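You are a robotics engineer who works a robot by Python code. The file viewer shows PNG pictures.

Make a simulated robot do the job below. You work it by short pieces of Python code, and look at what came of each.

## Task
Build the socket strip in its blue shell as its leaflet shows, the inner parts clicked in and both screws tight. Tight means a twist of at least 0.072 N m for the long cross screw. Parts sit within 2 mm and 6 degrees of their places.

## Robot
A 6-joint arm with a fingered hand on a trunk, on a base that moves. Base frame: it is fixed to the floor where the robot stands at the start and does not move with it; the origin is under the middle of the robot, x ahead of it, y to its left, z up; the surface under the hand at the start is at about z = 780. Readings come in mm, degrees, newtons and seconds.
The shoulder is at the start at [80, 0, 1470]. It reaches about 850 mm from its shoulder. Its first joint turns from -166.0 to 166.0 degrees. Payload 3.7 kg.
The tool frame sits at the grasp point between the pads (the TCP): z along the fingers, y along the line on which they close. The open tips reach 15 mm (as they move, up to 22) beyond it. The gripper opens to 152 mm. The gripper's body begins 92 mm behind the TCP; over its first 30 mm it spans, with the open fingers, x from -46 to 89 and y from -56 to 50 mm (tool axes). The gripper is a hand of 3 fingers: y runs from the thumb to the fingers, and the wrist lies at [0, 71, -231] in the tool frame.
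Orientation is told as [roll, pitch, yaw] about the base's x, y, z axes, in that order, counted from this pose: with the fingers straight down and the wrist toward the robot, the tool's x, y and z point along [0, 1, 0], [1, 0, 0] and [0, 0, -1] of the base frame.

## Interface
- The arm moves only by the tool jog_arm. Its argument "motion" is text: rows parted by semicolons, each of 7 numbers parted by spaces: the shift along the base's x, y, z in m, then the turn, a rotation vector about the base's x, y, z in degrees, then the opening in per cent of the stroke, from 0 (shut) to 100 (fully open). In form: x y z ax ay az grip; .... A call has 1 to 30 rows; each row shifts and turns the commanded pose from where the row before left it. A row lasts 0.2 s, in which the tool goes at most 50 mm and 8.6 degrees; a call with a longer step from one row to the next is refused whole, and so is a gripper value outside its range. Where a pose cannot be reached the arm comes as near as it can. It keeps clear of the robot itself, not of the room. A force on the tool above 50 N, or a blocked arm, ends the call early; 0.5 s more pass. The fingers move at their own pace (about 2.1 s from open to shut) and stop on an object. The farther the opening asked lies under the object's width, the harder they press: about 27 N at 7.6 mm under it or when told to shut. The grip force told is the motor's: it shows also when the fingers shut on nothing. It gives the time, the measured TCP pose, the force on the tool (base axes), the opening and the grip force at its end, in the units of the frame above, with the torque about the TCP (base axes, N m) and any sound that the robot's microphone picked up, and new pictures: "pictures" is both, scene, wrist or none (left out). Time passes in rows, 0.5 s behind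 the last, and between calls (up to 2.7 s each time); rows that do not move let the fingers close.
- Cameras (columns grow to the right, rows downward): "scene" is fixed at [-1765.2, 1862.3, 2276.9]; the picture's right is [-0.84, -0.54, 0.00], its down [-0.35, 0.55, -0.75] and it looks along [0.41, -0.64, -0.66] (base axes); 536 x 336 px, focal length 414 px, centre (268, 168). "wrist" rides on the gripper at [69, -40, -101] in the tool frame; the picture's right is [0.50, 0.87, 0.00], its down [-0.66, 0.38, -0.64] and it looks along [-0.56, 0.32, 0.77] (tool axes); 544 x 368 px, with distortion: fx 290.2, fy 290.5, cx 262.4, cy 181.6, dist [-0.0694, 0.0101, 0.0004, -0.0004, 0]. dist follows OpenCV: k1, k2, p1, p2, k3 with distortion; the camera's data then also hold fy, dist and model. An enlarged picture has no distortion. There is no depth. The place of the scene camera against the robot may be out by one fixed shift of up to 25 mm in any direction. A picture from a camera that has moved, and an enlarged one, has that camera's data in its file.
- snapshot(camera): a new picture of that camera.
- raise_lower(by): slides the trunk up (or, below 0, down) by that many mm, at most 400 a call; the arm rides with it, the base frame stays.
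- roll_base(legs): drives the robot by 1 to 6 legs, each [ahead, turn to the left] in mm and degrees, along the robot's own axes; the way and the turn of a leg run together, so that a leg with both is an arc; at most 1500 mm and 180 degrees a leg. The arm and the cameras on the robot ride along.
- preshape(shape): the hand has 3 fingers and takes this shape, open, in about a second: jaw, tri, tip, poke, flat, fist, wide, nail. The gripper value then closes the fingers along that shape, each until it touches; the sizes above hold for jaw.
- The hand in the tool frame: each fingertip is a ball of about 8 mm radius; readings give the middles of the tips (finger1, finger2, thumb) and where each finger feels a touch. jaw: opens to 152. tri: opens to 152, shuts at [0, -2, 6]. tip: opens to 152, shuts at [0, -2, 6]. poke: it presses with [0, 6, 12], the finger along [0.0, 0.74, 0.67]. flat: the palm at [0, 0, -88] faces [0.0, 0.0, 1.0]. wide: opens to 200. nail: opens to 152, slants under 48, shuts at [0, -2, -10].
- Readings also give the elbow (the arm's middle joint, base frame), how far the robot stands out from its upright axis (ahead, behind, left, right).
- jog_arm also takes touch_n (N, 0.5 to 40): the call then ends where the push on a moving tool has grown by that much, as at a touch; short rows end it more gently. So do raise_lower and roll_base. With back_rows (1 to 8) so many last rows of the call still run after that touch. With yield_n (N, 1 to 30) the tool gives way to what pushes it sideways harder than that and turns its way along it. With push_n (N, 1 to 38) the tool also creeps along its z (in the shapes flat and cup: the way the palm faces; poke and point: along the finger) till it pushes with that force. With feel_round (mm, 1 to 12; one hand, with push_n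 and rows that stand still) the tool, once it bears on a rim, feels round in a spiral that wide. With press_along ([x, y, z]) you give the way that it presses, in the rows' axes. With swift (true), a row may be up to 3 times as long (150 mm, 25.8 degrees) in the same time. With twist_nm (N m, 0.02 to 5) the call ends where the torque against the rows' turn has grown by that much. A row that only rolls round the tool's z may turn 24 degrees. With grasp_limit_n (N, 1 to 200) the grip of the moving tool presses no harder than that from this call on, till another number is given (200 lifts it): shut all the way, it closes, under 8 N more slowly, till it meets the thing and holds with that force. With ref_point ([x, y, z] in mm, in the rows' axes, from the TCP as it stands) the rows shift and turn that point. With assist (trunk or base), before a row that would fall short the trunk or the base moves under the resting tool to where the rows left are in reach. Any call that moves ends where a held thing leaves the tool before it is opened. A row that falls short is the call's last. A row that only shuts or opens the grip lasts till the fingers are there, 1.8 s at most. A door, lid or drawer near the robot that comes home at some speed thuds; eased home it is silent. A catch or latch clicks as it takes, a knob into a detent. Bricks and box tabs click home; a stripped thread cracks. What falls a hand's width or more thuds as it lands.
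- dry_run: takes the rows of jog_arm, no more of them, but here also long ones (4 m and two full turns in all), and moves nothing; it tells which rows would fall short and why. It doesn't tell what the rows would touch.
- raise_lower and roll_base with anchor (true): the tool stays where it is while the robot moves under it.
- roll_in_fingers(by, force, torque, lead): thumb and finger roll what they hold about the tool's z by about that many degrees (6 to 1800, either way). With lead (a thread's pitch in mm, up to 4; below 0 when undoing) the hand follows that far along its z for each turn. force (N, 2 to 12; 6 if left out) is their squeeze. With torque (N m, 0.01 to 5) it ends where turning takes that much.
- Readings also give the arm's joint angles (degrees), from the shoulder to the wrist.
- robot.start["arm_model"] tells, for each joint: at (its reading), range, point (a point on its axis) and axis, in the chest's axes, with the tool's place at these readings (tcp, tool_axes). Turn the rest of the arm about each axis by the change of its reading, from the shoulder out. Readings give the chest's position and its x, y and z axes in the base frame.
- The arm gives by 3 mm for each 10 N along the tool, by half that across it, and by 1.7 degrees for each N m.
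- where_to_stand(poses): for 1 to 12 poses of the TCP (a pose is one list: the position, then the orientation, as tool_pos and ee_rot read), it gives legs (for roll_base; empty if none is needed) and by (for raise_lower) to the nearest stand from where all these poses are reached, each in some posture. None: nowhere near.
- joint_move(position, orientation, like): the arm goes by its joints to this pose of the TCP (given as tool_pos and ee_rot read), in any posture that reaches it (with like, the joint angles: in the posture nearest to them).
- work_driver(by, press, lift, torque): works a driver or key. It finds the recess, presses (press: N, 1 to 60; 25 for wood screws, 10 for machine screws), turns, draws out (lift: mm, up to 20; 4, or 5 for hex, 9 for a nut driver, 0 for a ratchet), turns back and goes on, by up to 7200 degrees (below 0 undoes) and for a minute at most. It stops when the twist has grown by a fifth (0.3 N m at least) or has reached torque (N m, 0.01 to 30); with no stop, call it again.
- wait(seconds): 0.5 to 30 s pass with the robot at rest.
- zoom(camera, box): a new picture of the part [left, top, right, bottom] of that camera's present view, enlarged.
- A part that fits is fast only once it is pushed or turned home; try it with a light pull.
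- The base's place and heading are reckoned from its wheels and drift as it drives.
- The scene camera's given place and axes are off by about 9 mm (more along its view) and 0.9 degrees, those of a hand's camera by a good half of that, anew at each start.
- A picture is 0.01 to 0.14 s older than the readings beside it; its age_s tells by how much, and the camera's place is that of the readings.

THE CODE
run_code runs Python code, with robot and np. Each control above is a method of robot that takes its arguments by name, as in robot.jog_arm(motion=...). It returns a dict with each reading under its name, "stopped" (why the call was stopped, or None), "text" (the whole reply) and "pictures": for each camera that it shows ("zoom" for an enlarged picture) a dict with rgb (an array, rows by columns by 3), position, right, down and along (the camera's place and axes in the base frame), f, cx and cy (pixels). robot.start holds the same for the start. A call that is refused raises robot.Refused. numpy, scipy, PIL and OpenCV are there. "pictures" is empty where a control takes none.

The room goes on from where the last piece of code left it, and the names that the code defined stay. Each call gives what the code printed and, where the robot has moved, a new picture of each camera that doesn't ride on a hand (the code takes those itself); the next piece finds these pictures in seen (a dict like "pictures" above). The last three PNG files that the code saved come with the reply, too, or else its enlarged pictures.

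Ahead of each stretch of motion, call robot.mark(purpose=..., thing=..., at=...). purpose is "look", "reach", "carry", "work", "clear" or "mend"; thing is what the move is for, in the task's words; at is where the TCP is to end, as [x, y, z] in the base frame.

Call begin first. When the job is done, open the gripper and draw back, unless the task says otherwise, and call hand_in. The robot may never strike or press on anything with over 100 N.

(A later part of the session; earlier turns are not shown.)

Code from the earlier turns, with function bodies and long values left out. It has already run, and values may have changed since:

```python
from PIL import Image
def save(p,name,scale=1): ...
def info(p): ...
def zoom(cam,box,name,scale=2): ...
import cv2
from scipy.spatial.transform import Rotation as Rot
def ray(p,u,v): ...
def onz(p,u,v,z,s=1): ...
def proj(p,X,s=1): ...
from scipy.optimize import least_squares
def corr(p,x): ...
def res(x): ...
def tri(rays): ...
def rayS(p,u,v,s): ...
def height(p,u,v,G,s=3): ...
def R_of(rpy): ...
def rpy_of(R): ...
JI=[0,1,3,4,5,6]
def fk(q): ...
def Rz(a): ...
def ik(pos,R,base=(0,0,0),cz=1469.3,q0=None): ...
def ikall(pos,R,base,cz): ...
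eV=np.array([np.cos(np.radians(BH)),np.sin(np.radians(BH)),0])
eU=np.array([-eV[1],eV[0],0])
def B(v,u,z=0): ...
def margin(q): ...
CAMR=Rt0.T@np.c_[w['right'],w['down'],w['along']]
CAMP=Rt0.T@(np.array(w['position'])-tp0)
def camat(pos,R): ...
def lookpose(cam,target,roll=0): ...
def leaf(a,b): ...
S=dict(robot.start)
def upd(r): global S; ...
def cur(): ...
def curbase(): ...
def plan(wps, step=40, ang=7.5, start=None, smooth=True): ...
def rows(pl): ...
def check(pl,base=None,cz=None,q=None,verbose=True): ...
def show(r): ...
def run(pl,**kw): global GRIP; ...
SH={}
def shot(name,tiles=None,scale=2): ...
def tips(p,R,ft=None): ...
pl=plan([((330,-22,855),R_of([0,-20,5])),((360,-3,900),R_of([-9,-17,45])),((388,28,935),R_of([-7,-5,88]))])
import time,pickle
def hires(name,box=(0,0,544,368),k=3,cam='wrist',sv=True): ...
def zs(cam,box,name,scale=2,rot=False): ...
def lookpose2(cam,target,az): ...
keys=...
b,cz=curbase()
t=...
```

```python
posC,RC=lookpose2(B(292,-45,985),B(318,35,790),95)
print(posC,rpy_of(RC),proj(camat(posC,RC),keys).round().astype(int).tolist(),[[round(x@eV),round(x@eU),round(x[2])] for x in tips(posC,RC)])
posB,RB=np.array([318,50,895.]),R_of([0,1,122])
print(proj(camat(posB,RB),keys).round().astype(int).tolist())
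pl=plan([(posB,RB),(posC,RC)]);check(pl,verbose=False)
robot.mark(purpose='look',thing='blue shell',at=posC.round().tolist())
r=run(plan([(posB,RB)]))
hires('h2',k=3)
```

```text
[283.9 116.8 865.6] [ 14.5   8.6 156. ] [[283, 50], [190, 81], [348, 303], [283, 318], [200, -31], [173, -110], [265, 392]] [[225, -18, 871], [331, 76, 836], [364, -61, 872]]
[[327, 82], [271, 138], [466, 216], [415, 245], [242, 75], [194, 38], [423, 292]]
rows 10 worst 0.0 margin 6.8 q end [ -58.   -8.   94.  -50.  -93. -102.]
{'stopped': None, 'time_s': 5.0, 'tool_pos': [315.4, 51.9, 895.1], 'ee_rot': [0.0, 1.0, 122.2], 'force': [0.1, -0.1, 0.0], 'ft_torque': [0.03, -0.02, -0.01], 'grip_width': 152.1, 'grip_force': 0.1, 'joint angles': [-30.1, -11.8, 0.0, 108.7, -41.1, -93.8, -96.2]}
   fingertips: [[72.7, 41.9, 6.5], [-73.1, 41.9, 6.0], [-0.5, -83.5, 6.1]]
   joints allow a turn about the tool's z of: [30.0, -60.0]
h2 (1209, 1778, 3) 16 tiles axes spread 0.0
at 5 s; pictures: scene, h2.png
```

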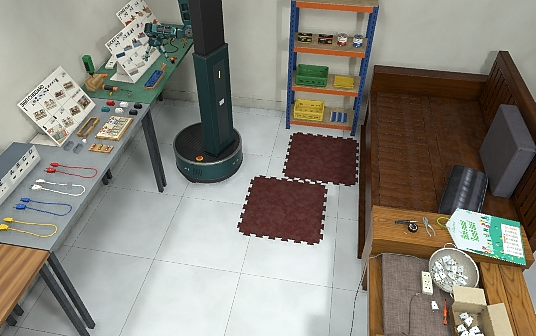

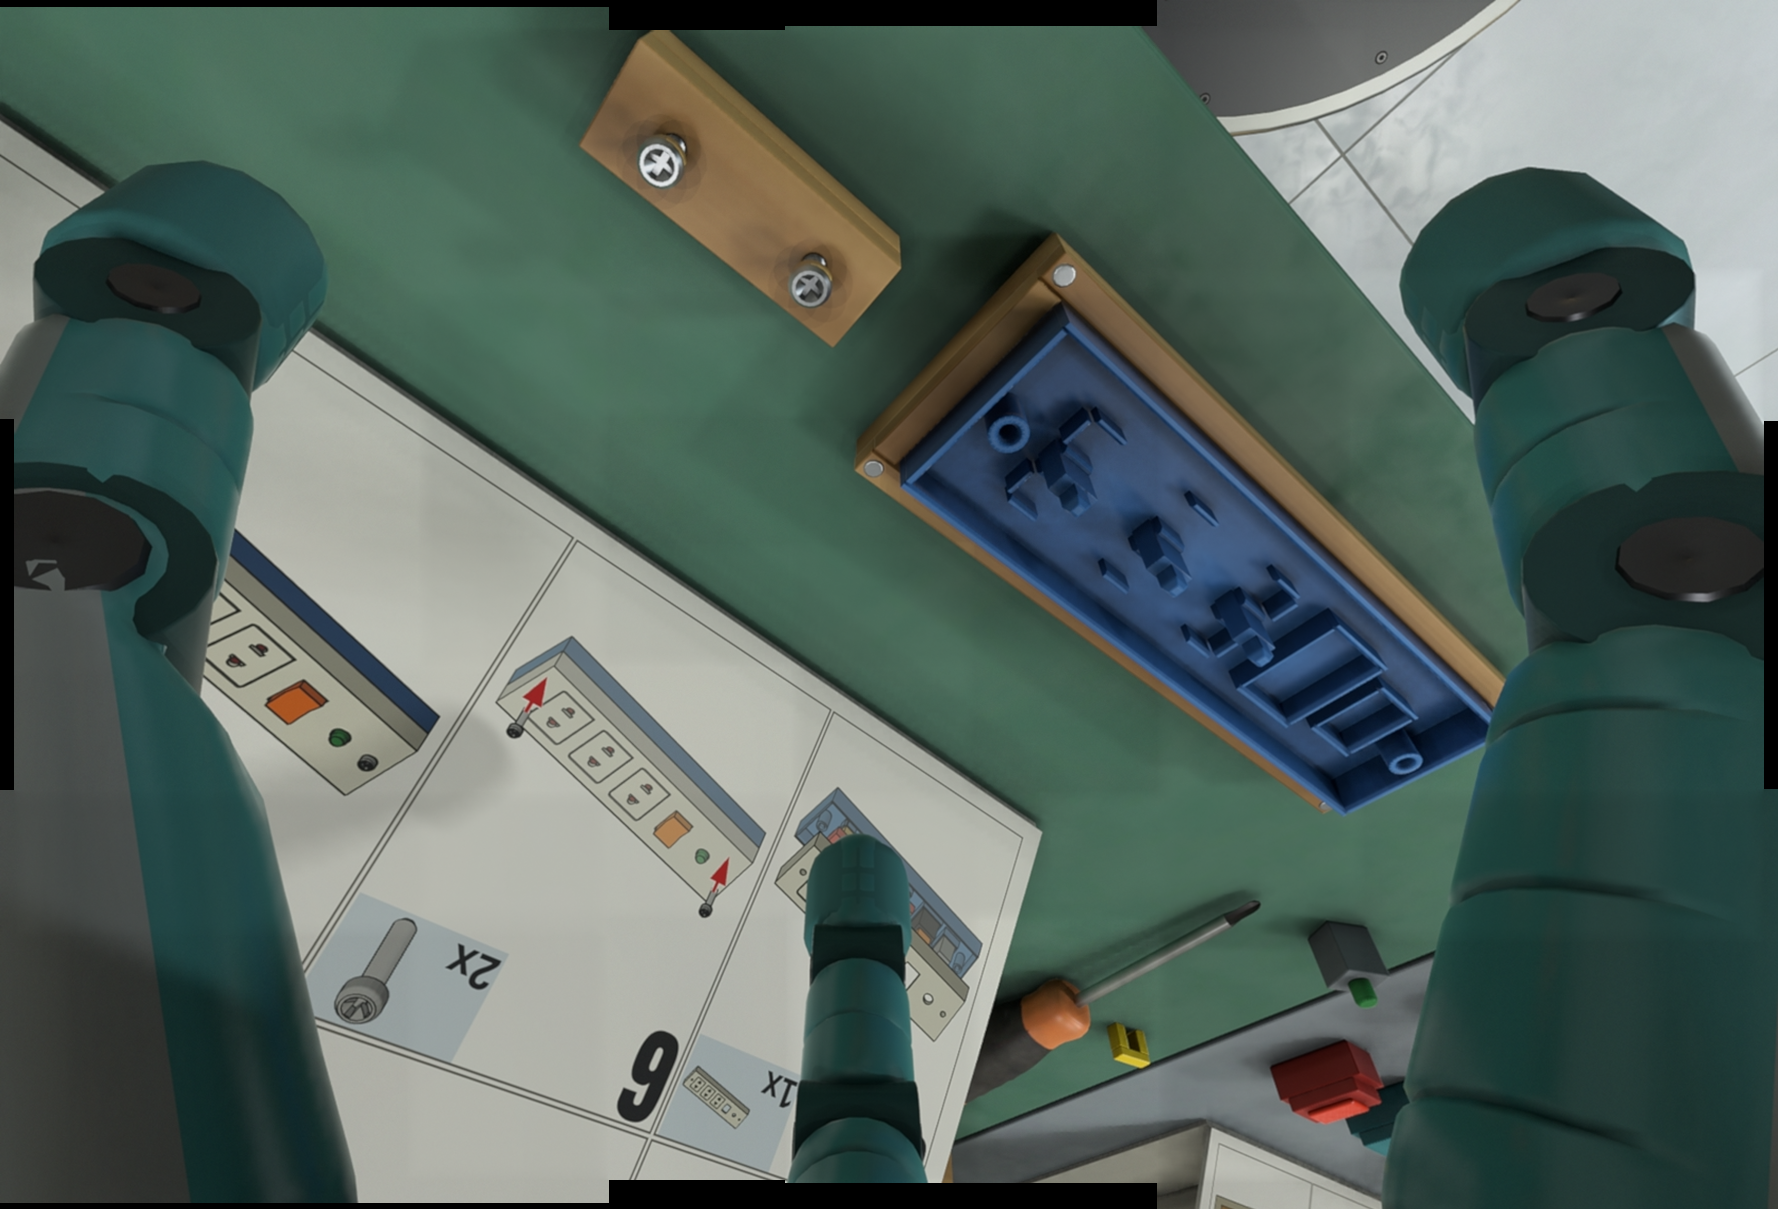

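```python
hires('h2s',box=(255,60,465,260),k=6)
zE=zs('scene',[140,10,205,70],'c',3)
r=run(plan([(posC,RC)]))
hires('h3',k=3,sv=False)
hires('h3s',box=(165,15,375,335),k=6)
```

```text
h2s (1260, 1320, 3) 12 tiles axes spread 0.0
{'stopped': None, 'time_s': 6.5, 'tool_pos': [287.8, 115.6, 865.9], 'ee_rot': [14.4, 8.9, 155.6], 'force': [-0.7, 0.5, -0.3], 'ft_torque': [0.02, 0.02, 0.04], 'grip_width': 152.1, 'grip_force': 0.1, 'joint angles': [-57.2, -7.1, 0.0, 93.4, -50.3, -92.2, -102.0]}
   fingertips: [[72.7, 41.9, 6.5], [-73.1, 41.9, 6.0], [-0.5, -83.5, 6.1]]
   joints allow a turn about the tool's z of: [40.0, -60.0]
h3 (1209, 1778, 3) 16 tiles axes spread 0.0
h3s (1977, 1316, 3) 18 tiles axes spread 0.0
at 6 s; pictures: scene, h2s.png, c.png, h3s.png
```

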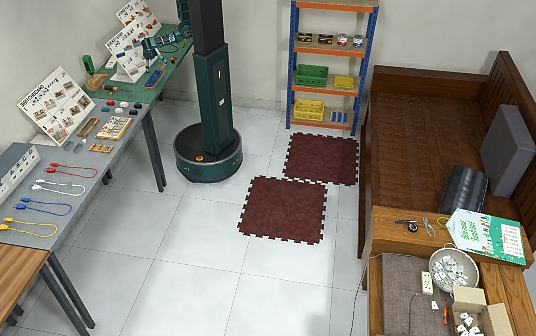

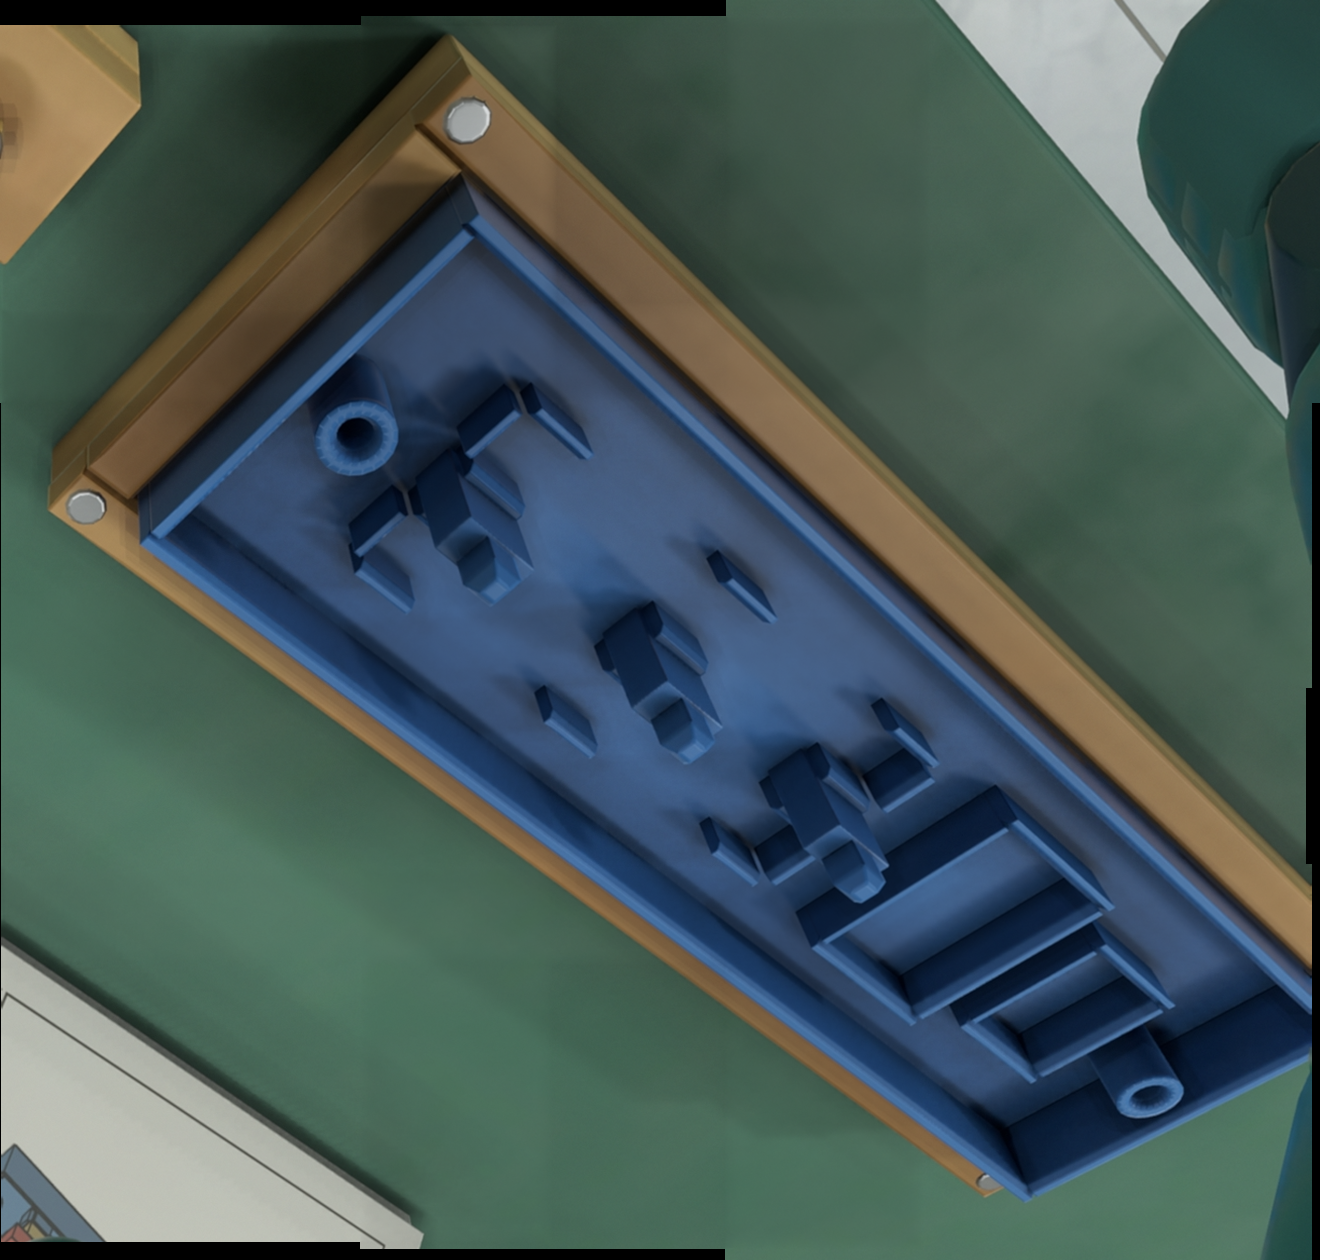

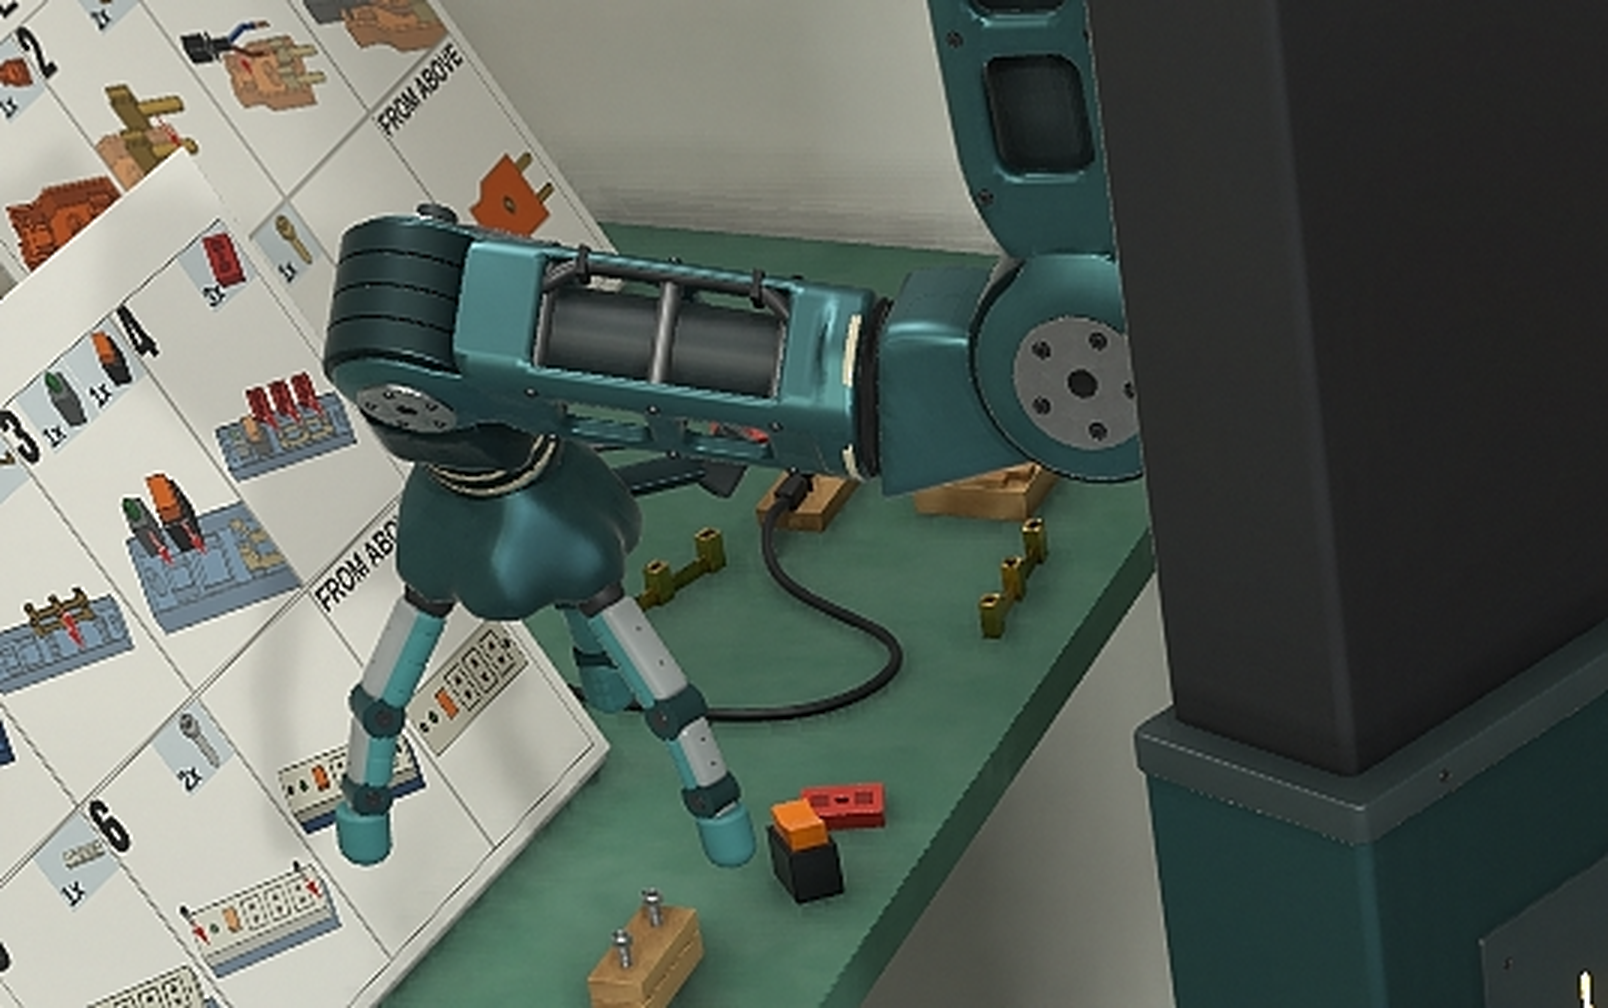

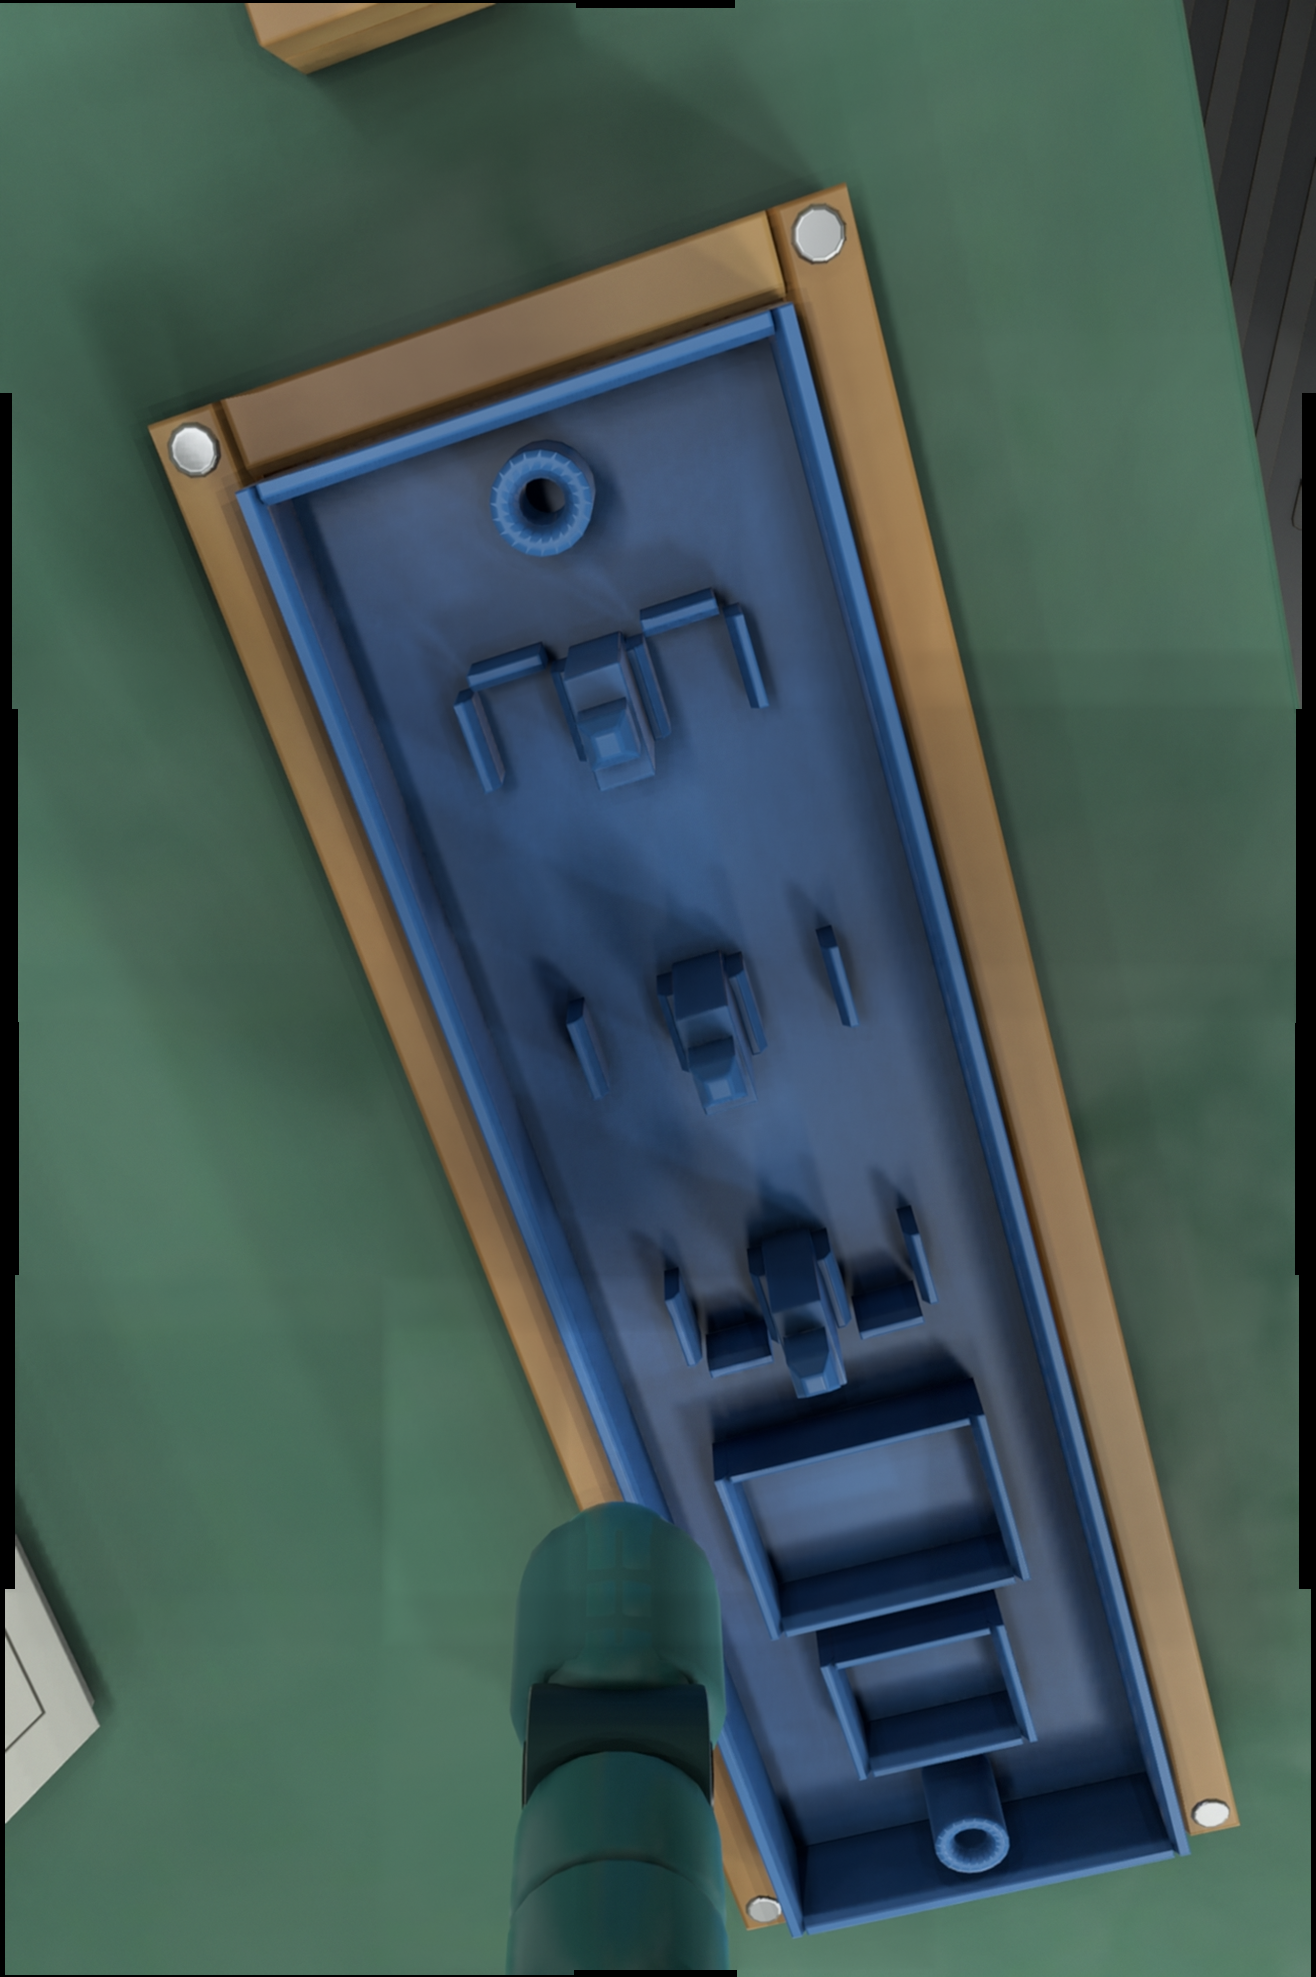

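```python
save(SH['h0'],'a.png');save(SH['h3'],'b.png')
zE=zs('scene',[140,10,205,70],'c',3)
```

```text
at 6 s; pictures: a.png, b.png, c.png
```

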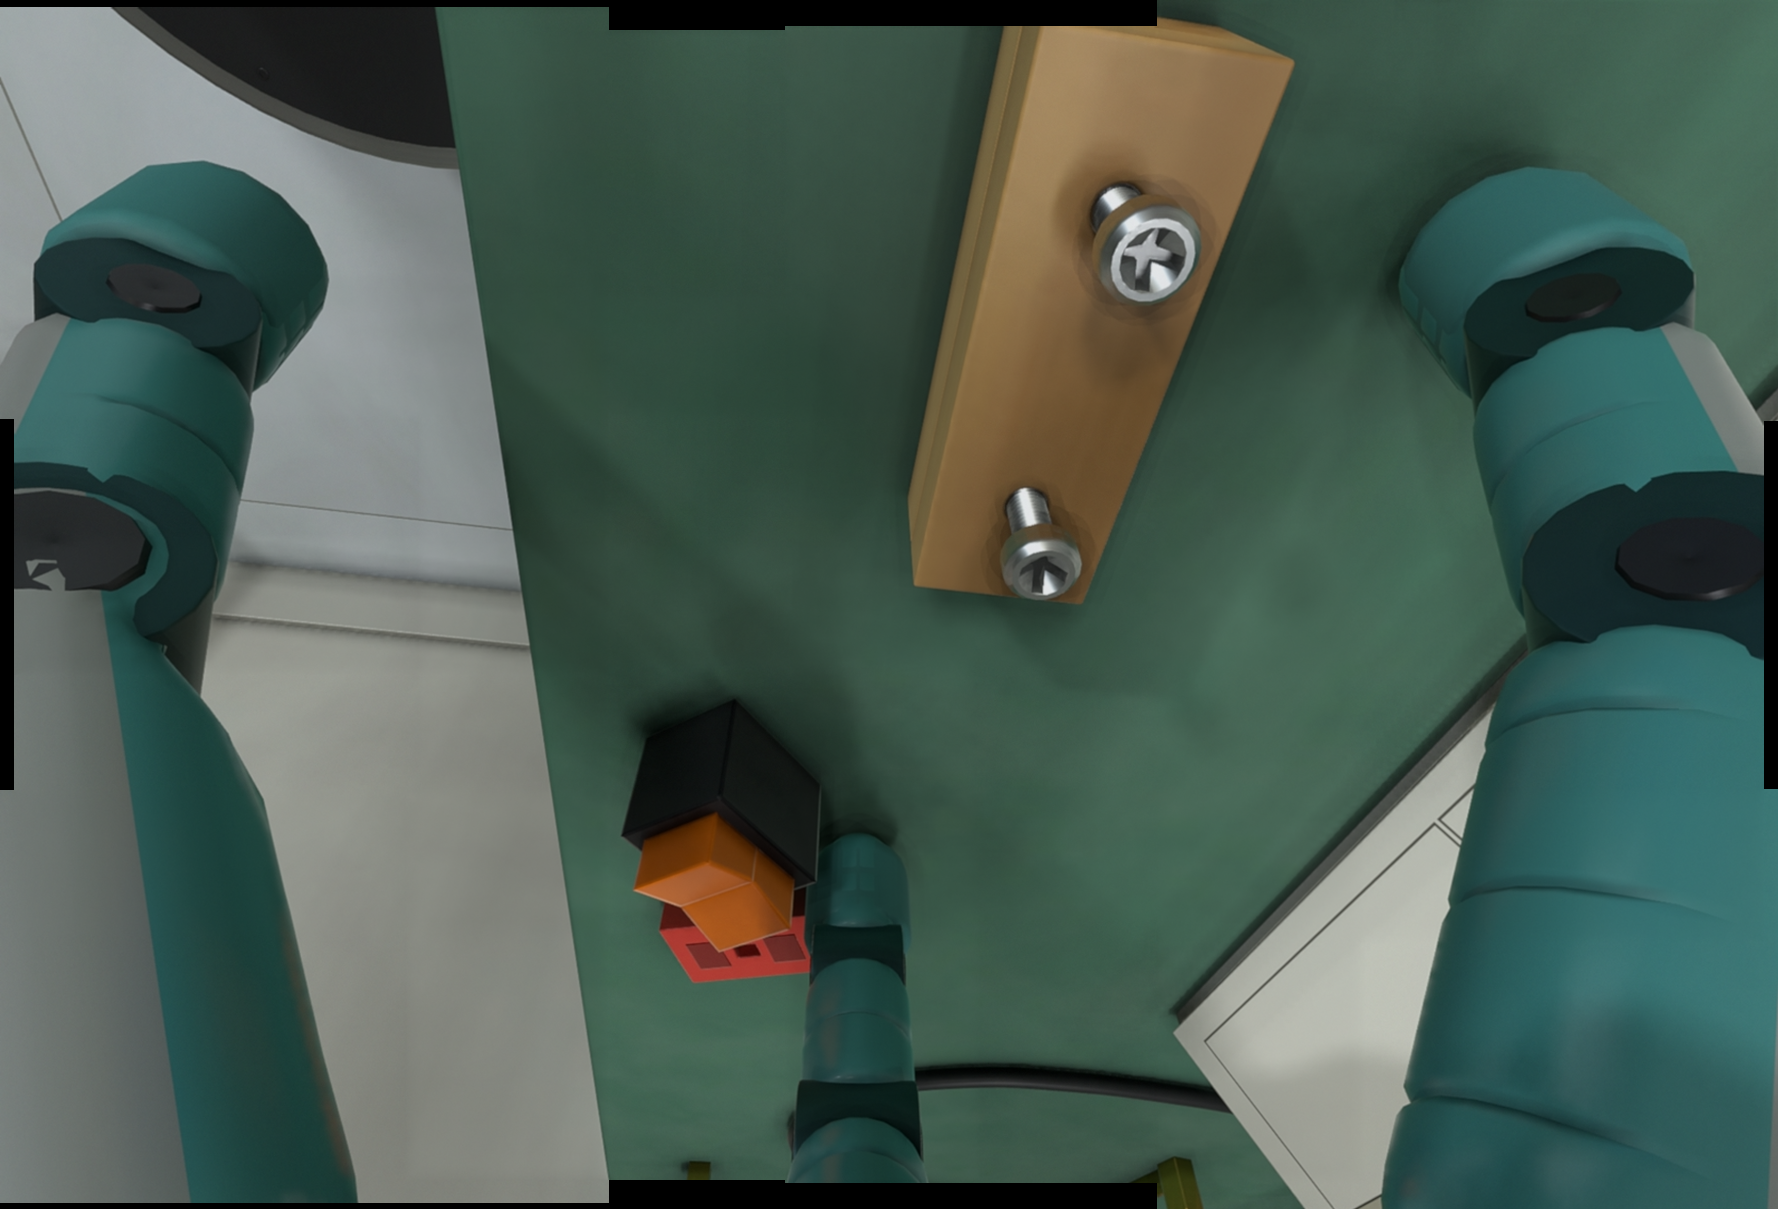

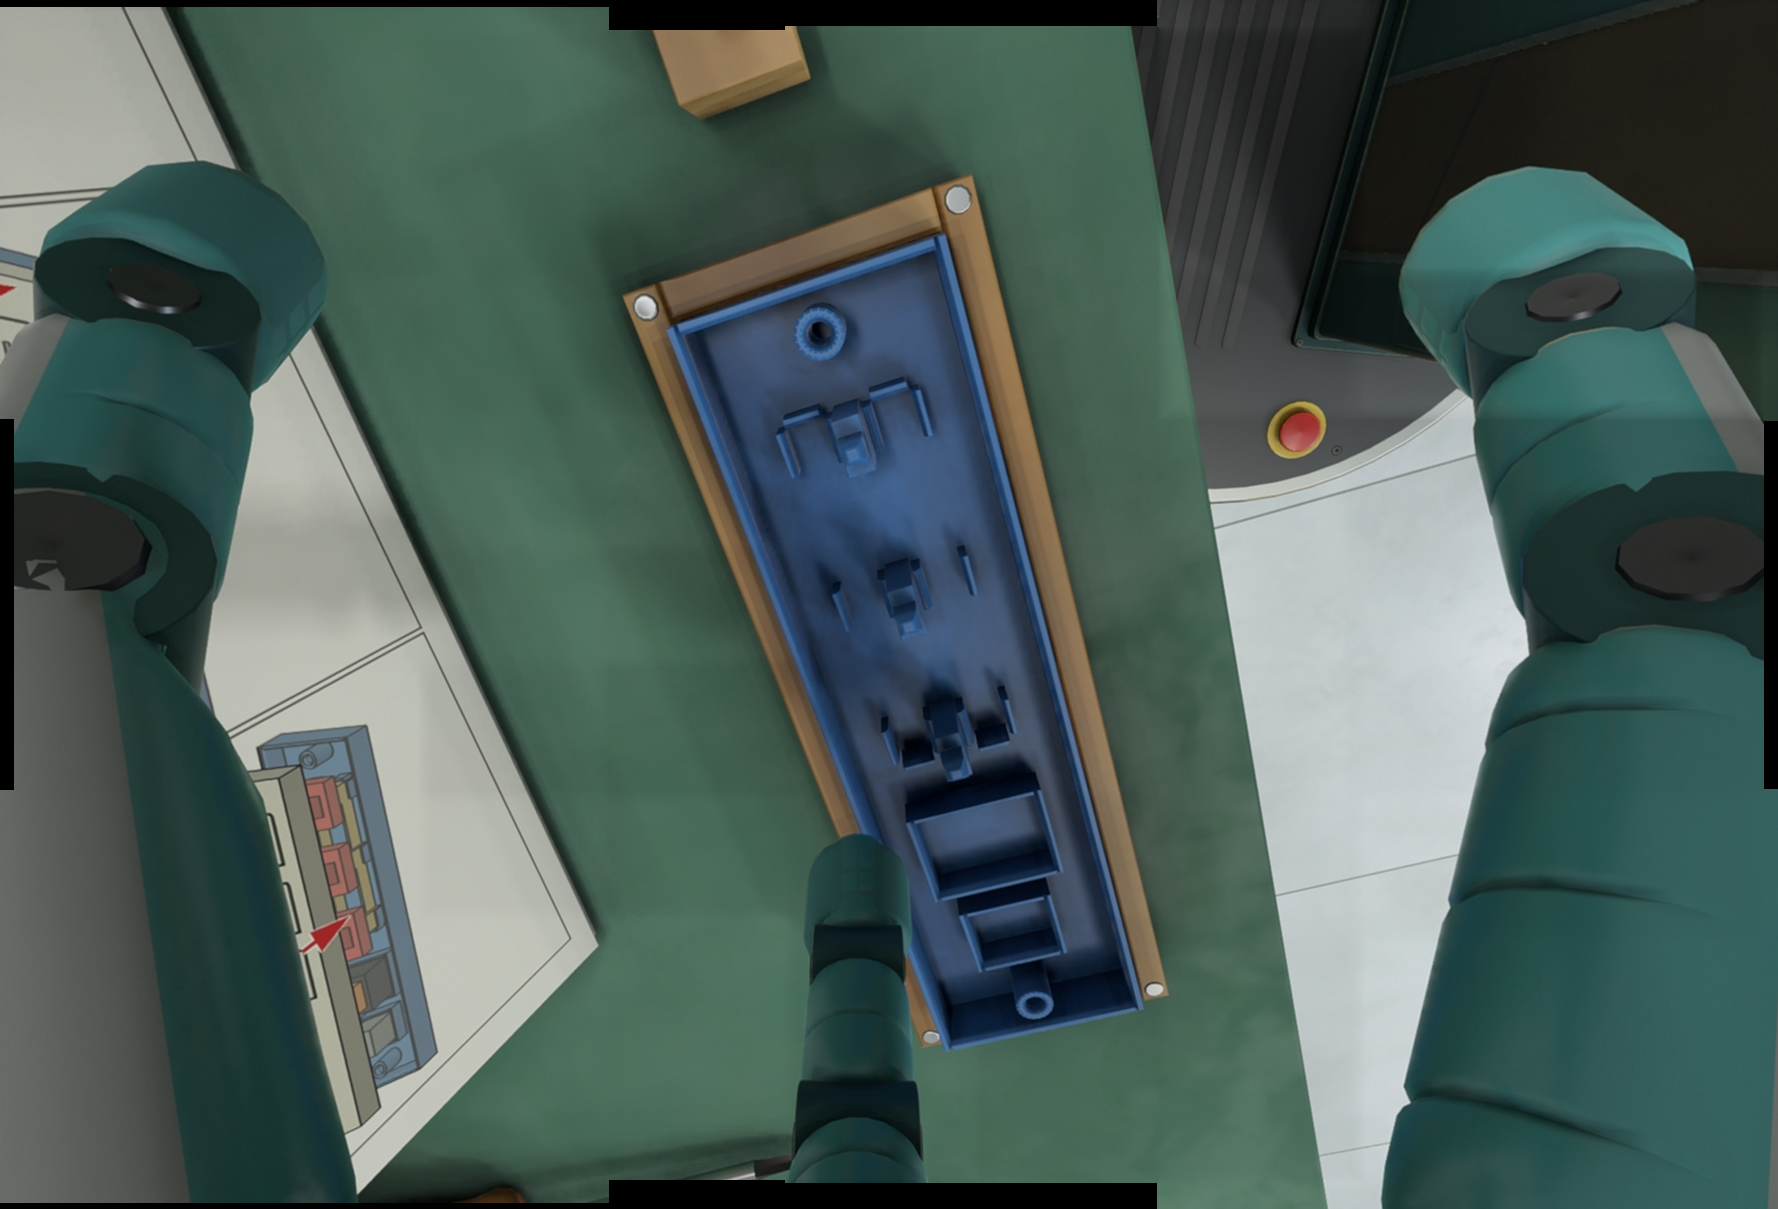

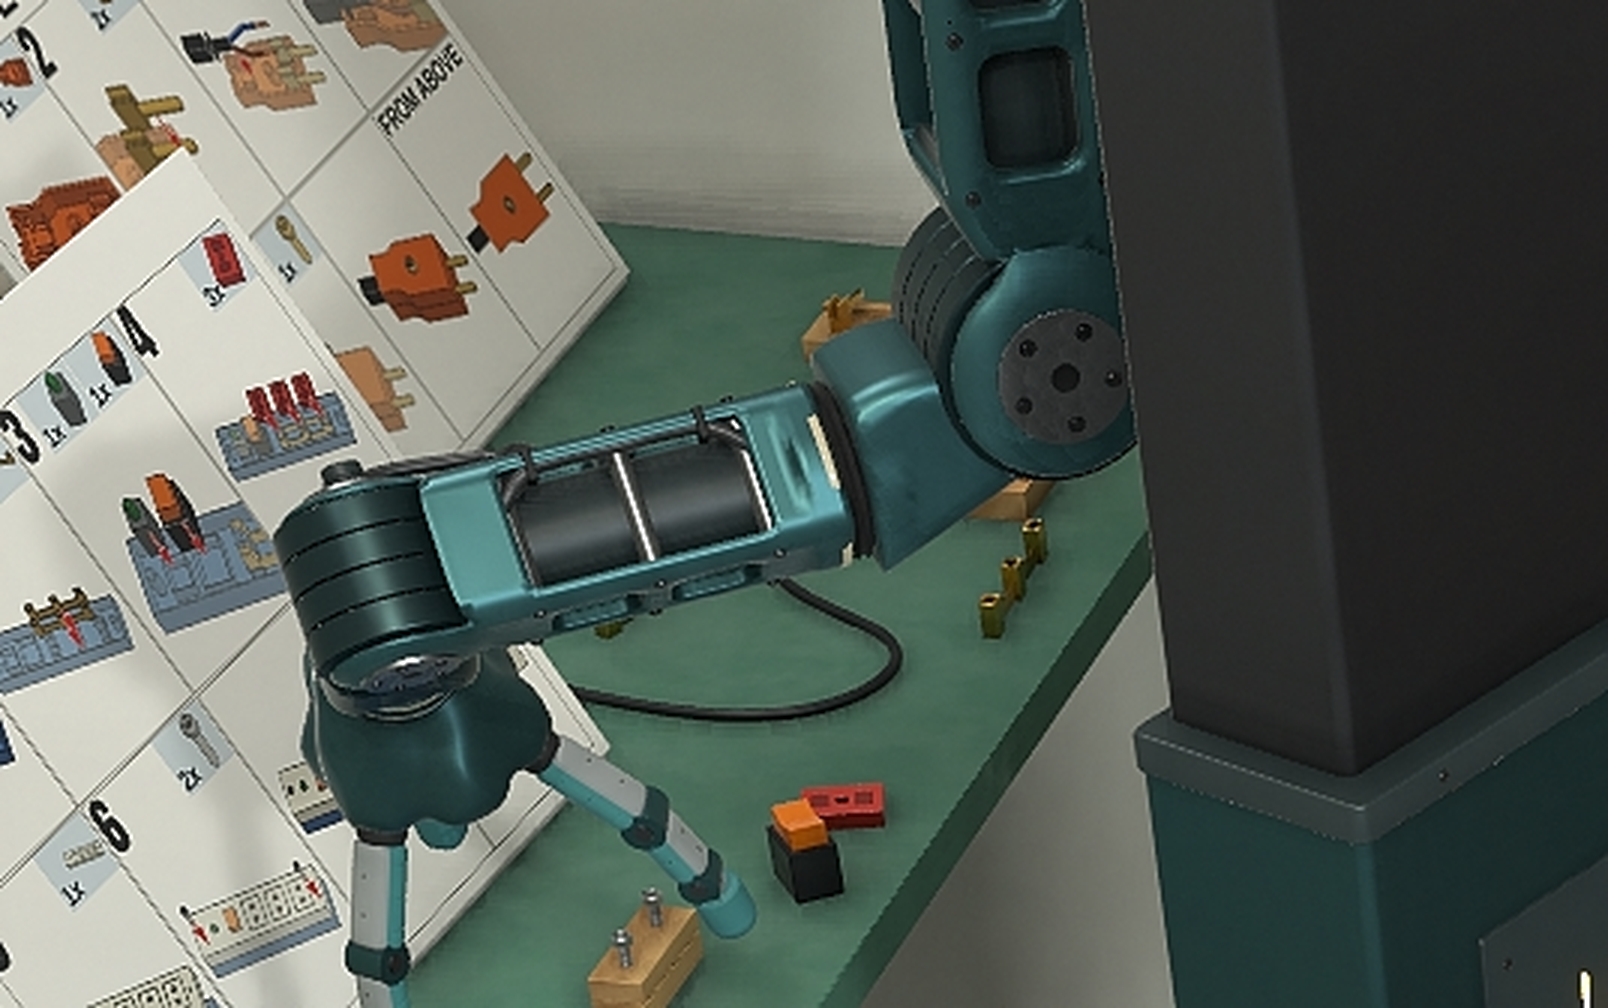

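```python
OBS={ 'scr1':{'h0':(1155,258),'h2':(811,287)},'scr2':{'h0':(1046,577),'h2':(659,165)},
 'bkA':{'h0':(1294,62),'h2':(834,347),'h3':(679,104)},'bkC':{'h0':(1083,603),'h2':(581,146)},
 'd1':{'h0':(1436.5,821),'h1':(582.5,284.5)},'d2':{'h1':(934.5,334.5),'h2':(575.5,539.5)},'d3':{'h1':(1253.5,378.5),'h2':(832,711),'h3':(422,630.5)},
 'fc':{'h2':(1023,838),'h3':(571,938)},'lc':{'h2':(1042,831),'h3':(598,944)},
 'n1':{'h2s':(467,119),'h3s':(819,233)},'n2':{'h1':(1196,69),'h2s':(86,507),'h3s':(194,449)},
 'boss1':{'h2s':(357,438),'h3s':(541,502)},'boss2':{'h2s':(1150,1095),'h3s':(971,1844)},
 'dm':{'h1':(1263,817),'h2':(652,1137)},'scrA':{'h1':(1216,608),'h2':(706,910)},'scrB':{'h1':(969,517),'h2':(514,731)},
}
HE=np.zeros(6)
def fixcam(p,he=None,dp=None):
    he=HE if he is None else he
    Rt=R_of(p['rpy']); M=np.c_[p['right'],p['down'],p['along']]
    M=Rt@Rot.from_rotvec(np.radians(he[:3])).as_matrix()@Rt.T@M; pos=np.array(p['position'])+Rt@he[3:6]
    if dp is not None:
        D=Rot.from_rotvec(np.radians(dp[:3])).as_matrix();M=D@M;pos=p['tp']+D@(pos-p['tp'])+dp[3:6]
    q=dict(p);q.update(position=pos,right=M[:,0],down=M[:,1],along=M[:,2]);return q
def grp(n): return n.rstrip('sabcdefg') 
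def bundle(OBS,sp=0.4,sr=0.08,spx=1.2,extra=None):
    names=list(OBS);views=sorted({grp(v) for o in OBS.values() for v in o})
    X0=np.array([tri([ray(SH[v],*uv) for v,uv in OBS[n].items()])[0] for n in names])
    def un(x): return x[:6],dict(zip(views,x[6:6+6*len(views)].reshape(-1,6))),x[6+6*len(views):].reshape(-1,3)
    def f(x):
        he,dp,X=un(x);r=[];C={}
        for n,Xn in zip(names,X):
            for v,uv in OBS[n].items():
                if v not in C:C[v]=fixcam(SH[v],he,dp[grp(v)])
                r+=list((proj(C[v],Xn)[0]-uv)/spx)
        r+=list(he[:3]/0.5)+list(he[3:]/4)
        for d in dp.values(): r+=list(d[:3]/sr)+list(d[3:]/sp)
        if extra: r+=list(extra(dict(zip(names,X))))
        return np.array(r)
    s=least_squares(f,np.r_[np.zeros(6+6*len(views)),X0.ravel()],loss='soft_l1',f_scale=2);he,dp,X=un(s.x)
    cov=np.linalg.pinv(s.jac.T@s.jac)
    print('he',np.round(he,2).tolist(),'sd',np.round(np.sqrt(np.diag(cov)[:6]),2).tolist(),'cost',round(s.cost,1))
    for v in dp:print(v,np.round(dp[v],2).tolist())
    i=0
    for n,Xn in zip(names,X):
        k=2*len(OBS[n]);print(n,Xn,'vu',round(Xn@eV,1),round(Xn@eU,1),(s.fun[i:i+k]*spx).round(1));i+=k
    return he,dp,dict(zip(names,X))
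he,dp,XX=bundle(OBS,extra=lambda X:[(X['scr1'][2]-X['scr2'][2])/.2,(X['boss1'][2]-X['boss2'][2])/.1,(X['n1'][2]-X['n2'][2])/.1,(X['bkA'][2]-X['bkC'][2])/.1])
```

```text
he [0.41, 0.04, 0.21, -2.32, -0.04, -0.04] sd [0.17, 0.19, 0.35, 0.67, 0.54, 1.82] cost 5.5
h0 [0.01, 0.0, -0.01, -0.0, 0.08, -0.17]
h1 [-0.04, -0.0, 0.03, -0.09, -0.16, -0.17]
h2 [0.03, 0.01, -0.03, 0.44, 0.21, 0.35]
h3 [-0.01, -0.01, 0.01, -0.32, -0.12, 0.01]
scr1 [320.5  32.9 819.3] vu 309.1 -91.2 [-0.4  0.3  0.2  1.5]
scr2 [334.5  -0.7 819.3] vu 309.2 -127.6 [ 0.  -0.4 -0.4 -0.2]
bkA [325.9  51.  805.2] vu 320.9 -76.5 [ 0.5  0.1 -0.5 -0.1  1.3 -0.3]
bkC [350.7  -9.6 805.2] vu 320.8 -141.9 [-0.  -0.3 -0.3 -0.1]
d1 [455.1 -25.3 793.7] vu 411.5 -196.1 [-0.   0.   0.   0.1]
d2 [424.5  72.5 791.3] vu 420.3 -94.0 [ 0.3  0.1 -0.2 -0.2]
d3 [391.2 167.8 793.6] vu 425.6 6.8 [-0.3 -0.6  0.4  0.2 -0.4  0.2]
fc [358.9 261.3 794.9] vu 431.2 105.6 [ 0.3 -0.2 -0.3 -0. ]
lc [353.4 269.9 788.1] vu 429.3 115.6 [ 0. -0. -0. -0.]
n1 [273.2  62.4 799. ] vu 276.5 -45.9 [ 0.2  0.2 -0.1 -0.2]
n2 [334.2  87.3 799. ] vu 342.3 -46.0 [-0.6 -0.3  0.4 -0.2 -0.3  0.2]
boss1 [298.1  88.6 808.8] vu 309.4 -31.1 [-0.2 -0.2  0.   0.2]
boss2 [228.5 259.1 808.8] vu 309.7 153.1 [-0.2  0.6  0.3 -0.3]
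dm [458.9 194.6 905.2] vu 498.4 5.9 [ 0.  0. -0. -0.]
scrA [432.6 169.4 855.7] vu 464.5 -7.4 [ 0.2  0.1 -0.2 -0.1]
scrB [446.8  93.7 839.7] vu 448.9 -82.8 [ 0.3  0.1 -0.2 -0.2]
at 6 s; pictures: none, as the robot has not moved
```

```python
HE=he.copy(); DP=dict(dp)
def C(n): return fixcam(SH[n],HE,DP.get(grp(n)))
O_=(XX['boss1']+XX['boss2'])/2; O_[2]=0; sX=XX['boss2']-XX['boss1'];sX[2]=0;print('boss dist',np.linalg.norm(sX));sX/=np.linalg.norm(sX);sY=np.array([-sX[1],sX[0],0])
FR=[O_,sX,sY];print(O_,np.degrees(np.arctan2(sX[1],sX[0])))
def W(x,y,z,F=None):
    F=FR if F is None else F; return F[0]+F[1]*x+F[2]*y+np.array([0,0,z])
def Lc(X,F=None):
    F=FR if F is None else F; d=np.array(X)-F[0]; return np.array([d@F[1],d@F[2],d[2]])
def enh(im,g=0.6):
    im=im.astype(float);hi=np.percentile(im,99.5);return (np.clip(im/hi,0,1)**g*255).astype(np.uint8)
def crop(p,box,k,name=None,g=0.7,pts=None,lines=None,grid=True):
    l,t,r_,b=[int(x) for x in box];M=np.array([[k,0,(-l+.5)*k-.5],[0,k,(-t+.5)*k-.5]],float)
    im=cv2.warpAffine(p['rgb'],M,(int((r_-l)*k),int((b-t)*k)),flags=cv2.INTER_CUBIC)
    im=np.ascontiguousarray(enh(im,g))
    T=lambda uv:tuple(int(round(x*16)) for x in (M@np.r_[uv,1]))
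    if lines is not None:
        for L in lines:
            col=(255,255,0)
            if isinstance(L,tuple): L,col=L
            uv=proj(p,L)
            for a,c in zip(uv[:-1],uv[1:]): cv2.line(im,T(a),T(c),col,1,cv2.LINE_AA,4)
    if pts is not None:
        for uv in proj(p,pts): cv2.circle(im,T(uv),32,(255,0,0),-1,cv2.LINE_AA,4)
    if name: Image.fromarray(im).save(name+'.png')
    CR[name]=(p,l,t,k); return im
CR={}
def cray(name,u,v):
    p,l,t,k=CR[name]; return ray(p,(u+.5)/k-.5+l,(v+.5)/k-.5+t)
def cz_(name,u,v,z):
    o,d=cray(name,u,v);return o+d*(z-o[2])/d[2]
crop(C('h2s'),(290,340,800,800),3,'a')
crop(C('h3s'),(430,560,900,1140),3,'b')
crop(C('h2s'),(680,660,1200,1130),3,'c');
```

```text
boss dist 184.194994264835
[263.3 173.9   0. ] 112.19732057130241
at 6 s; pictures: a.png, b.png, c.png
```

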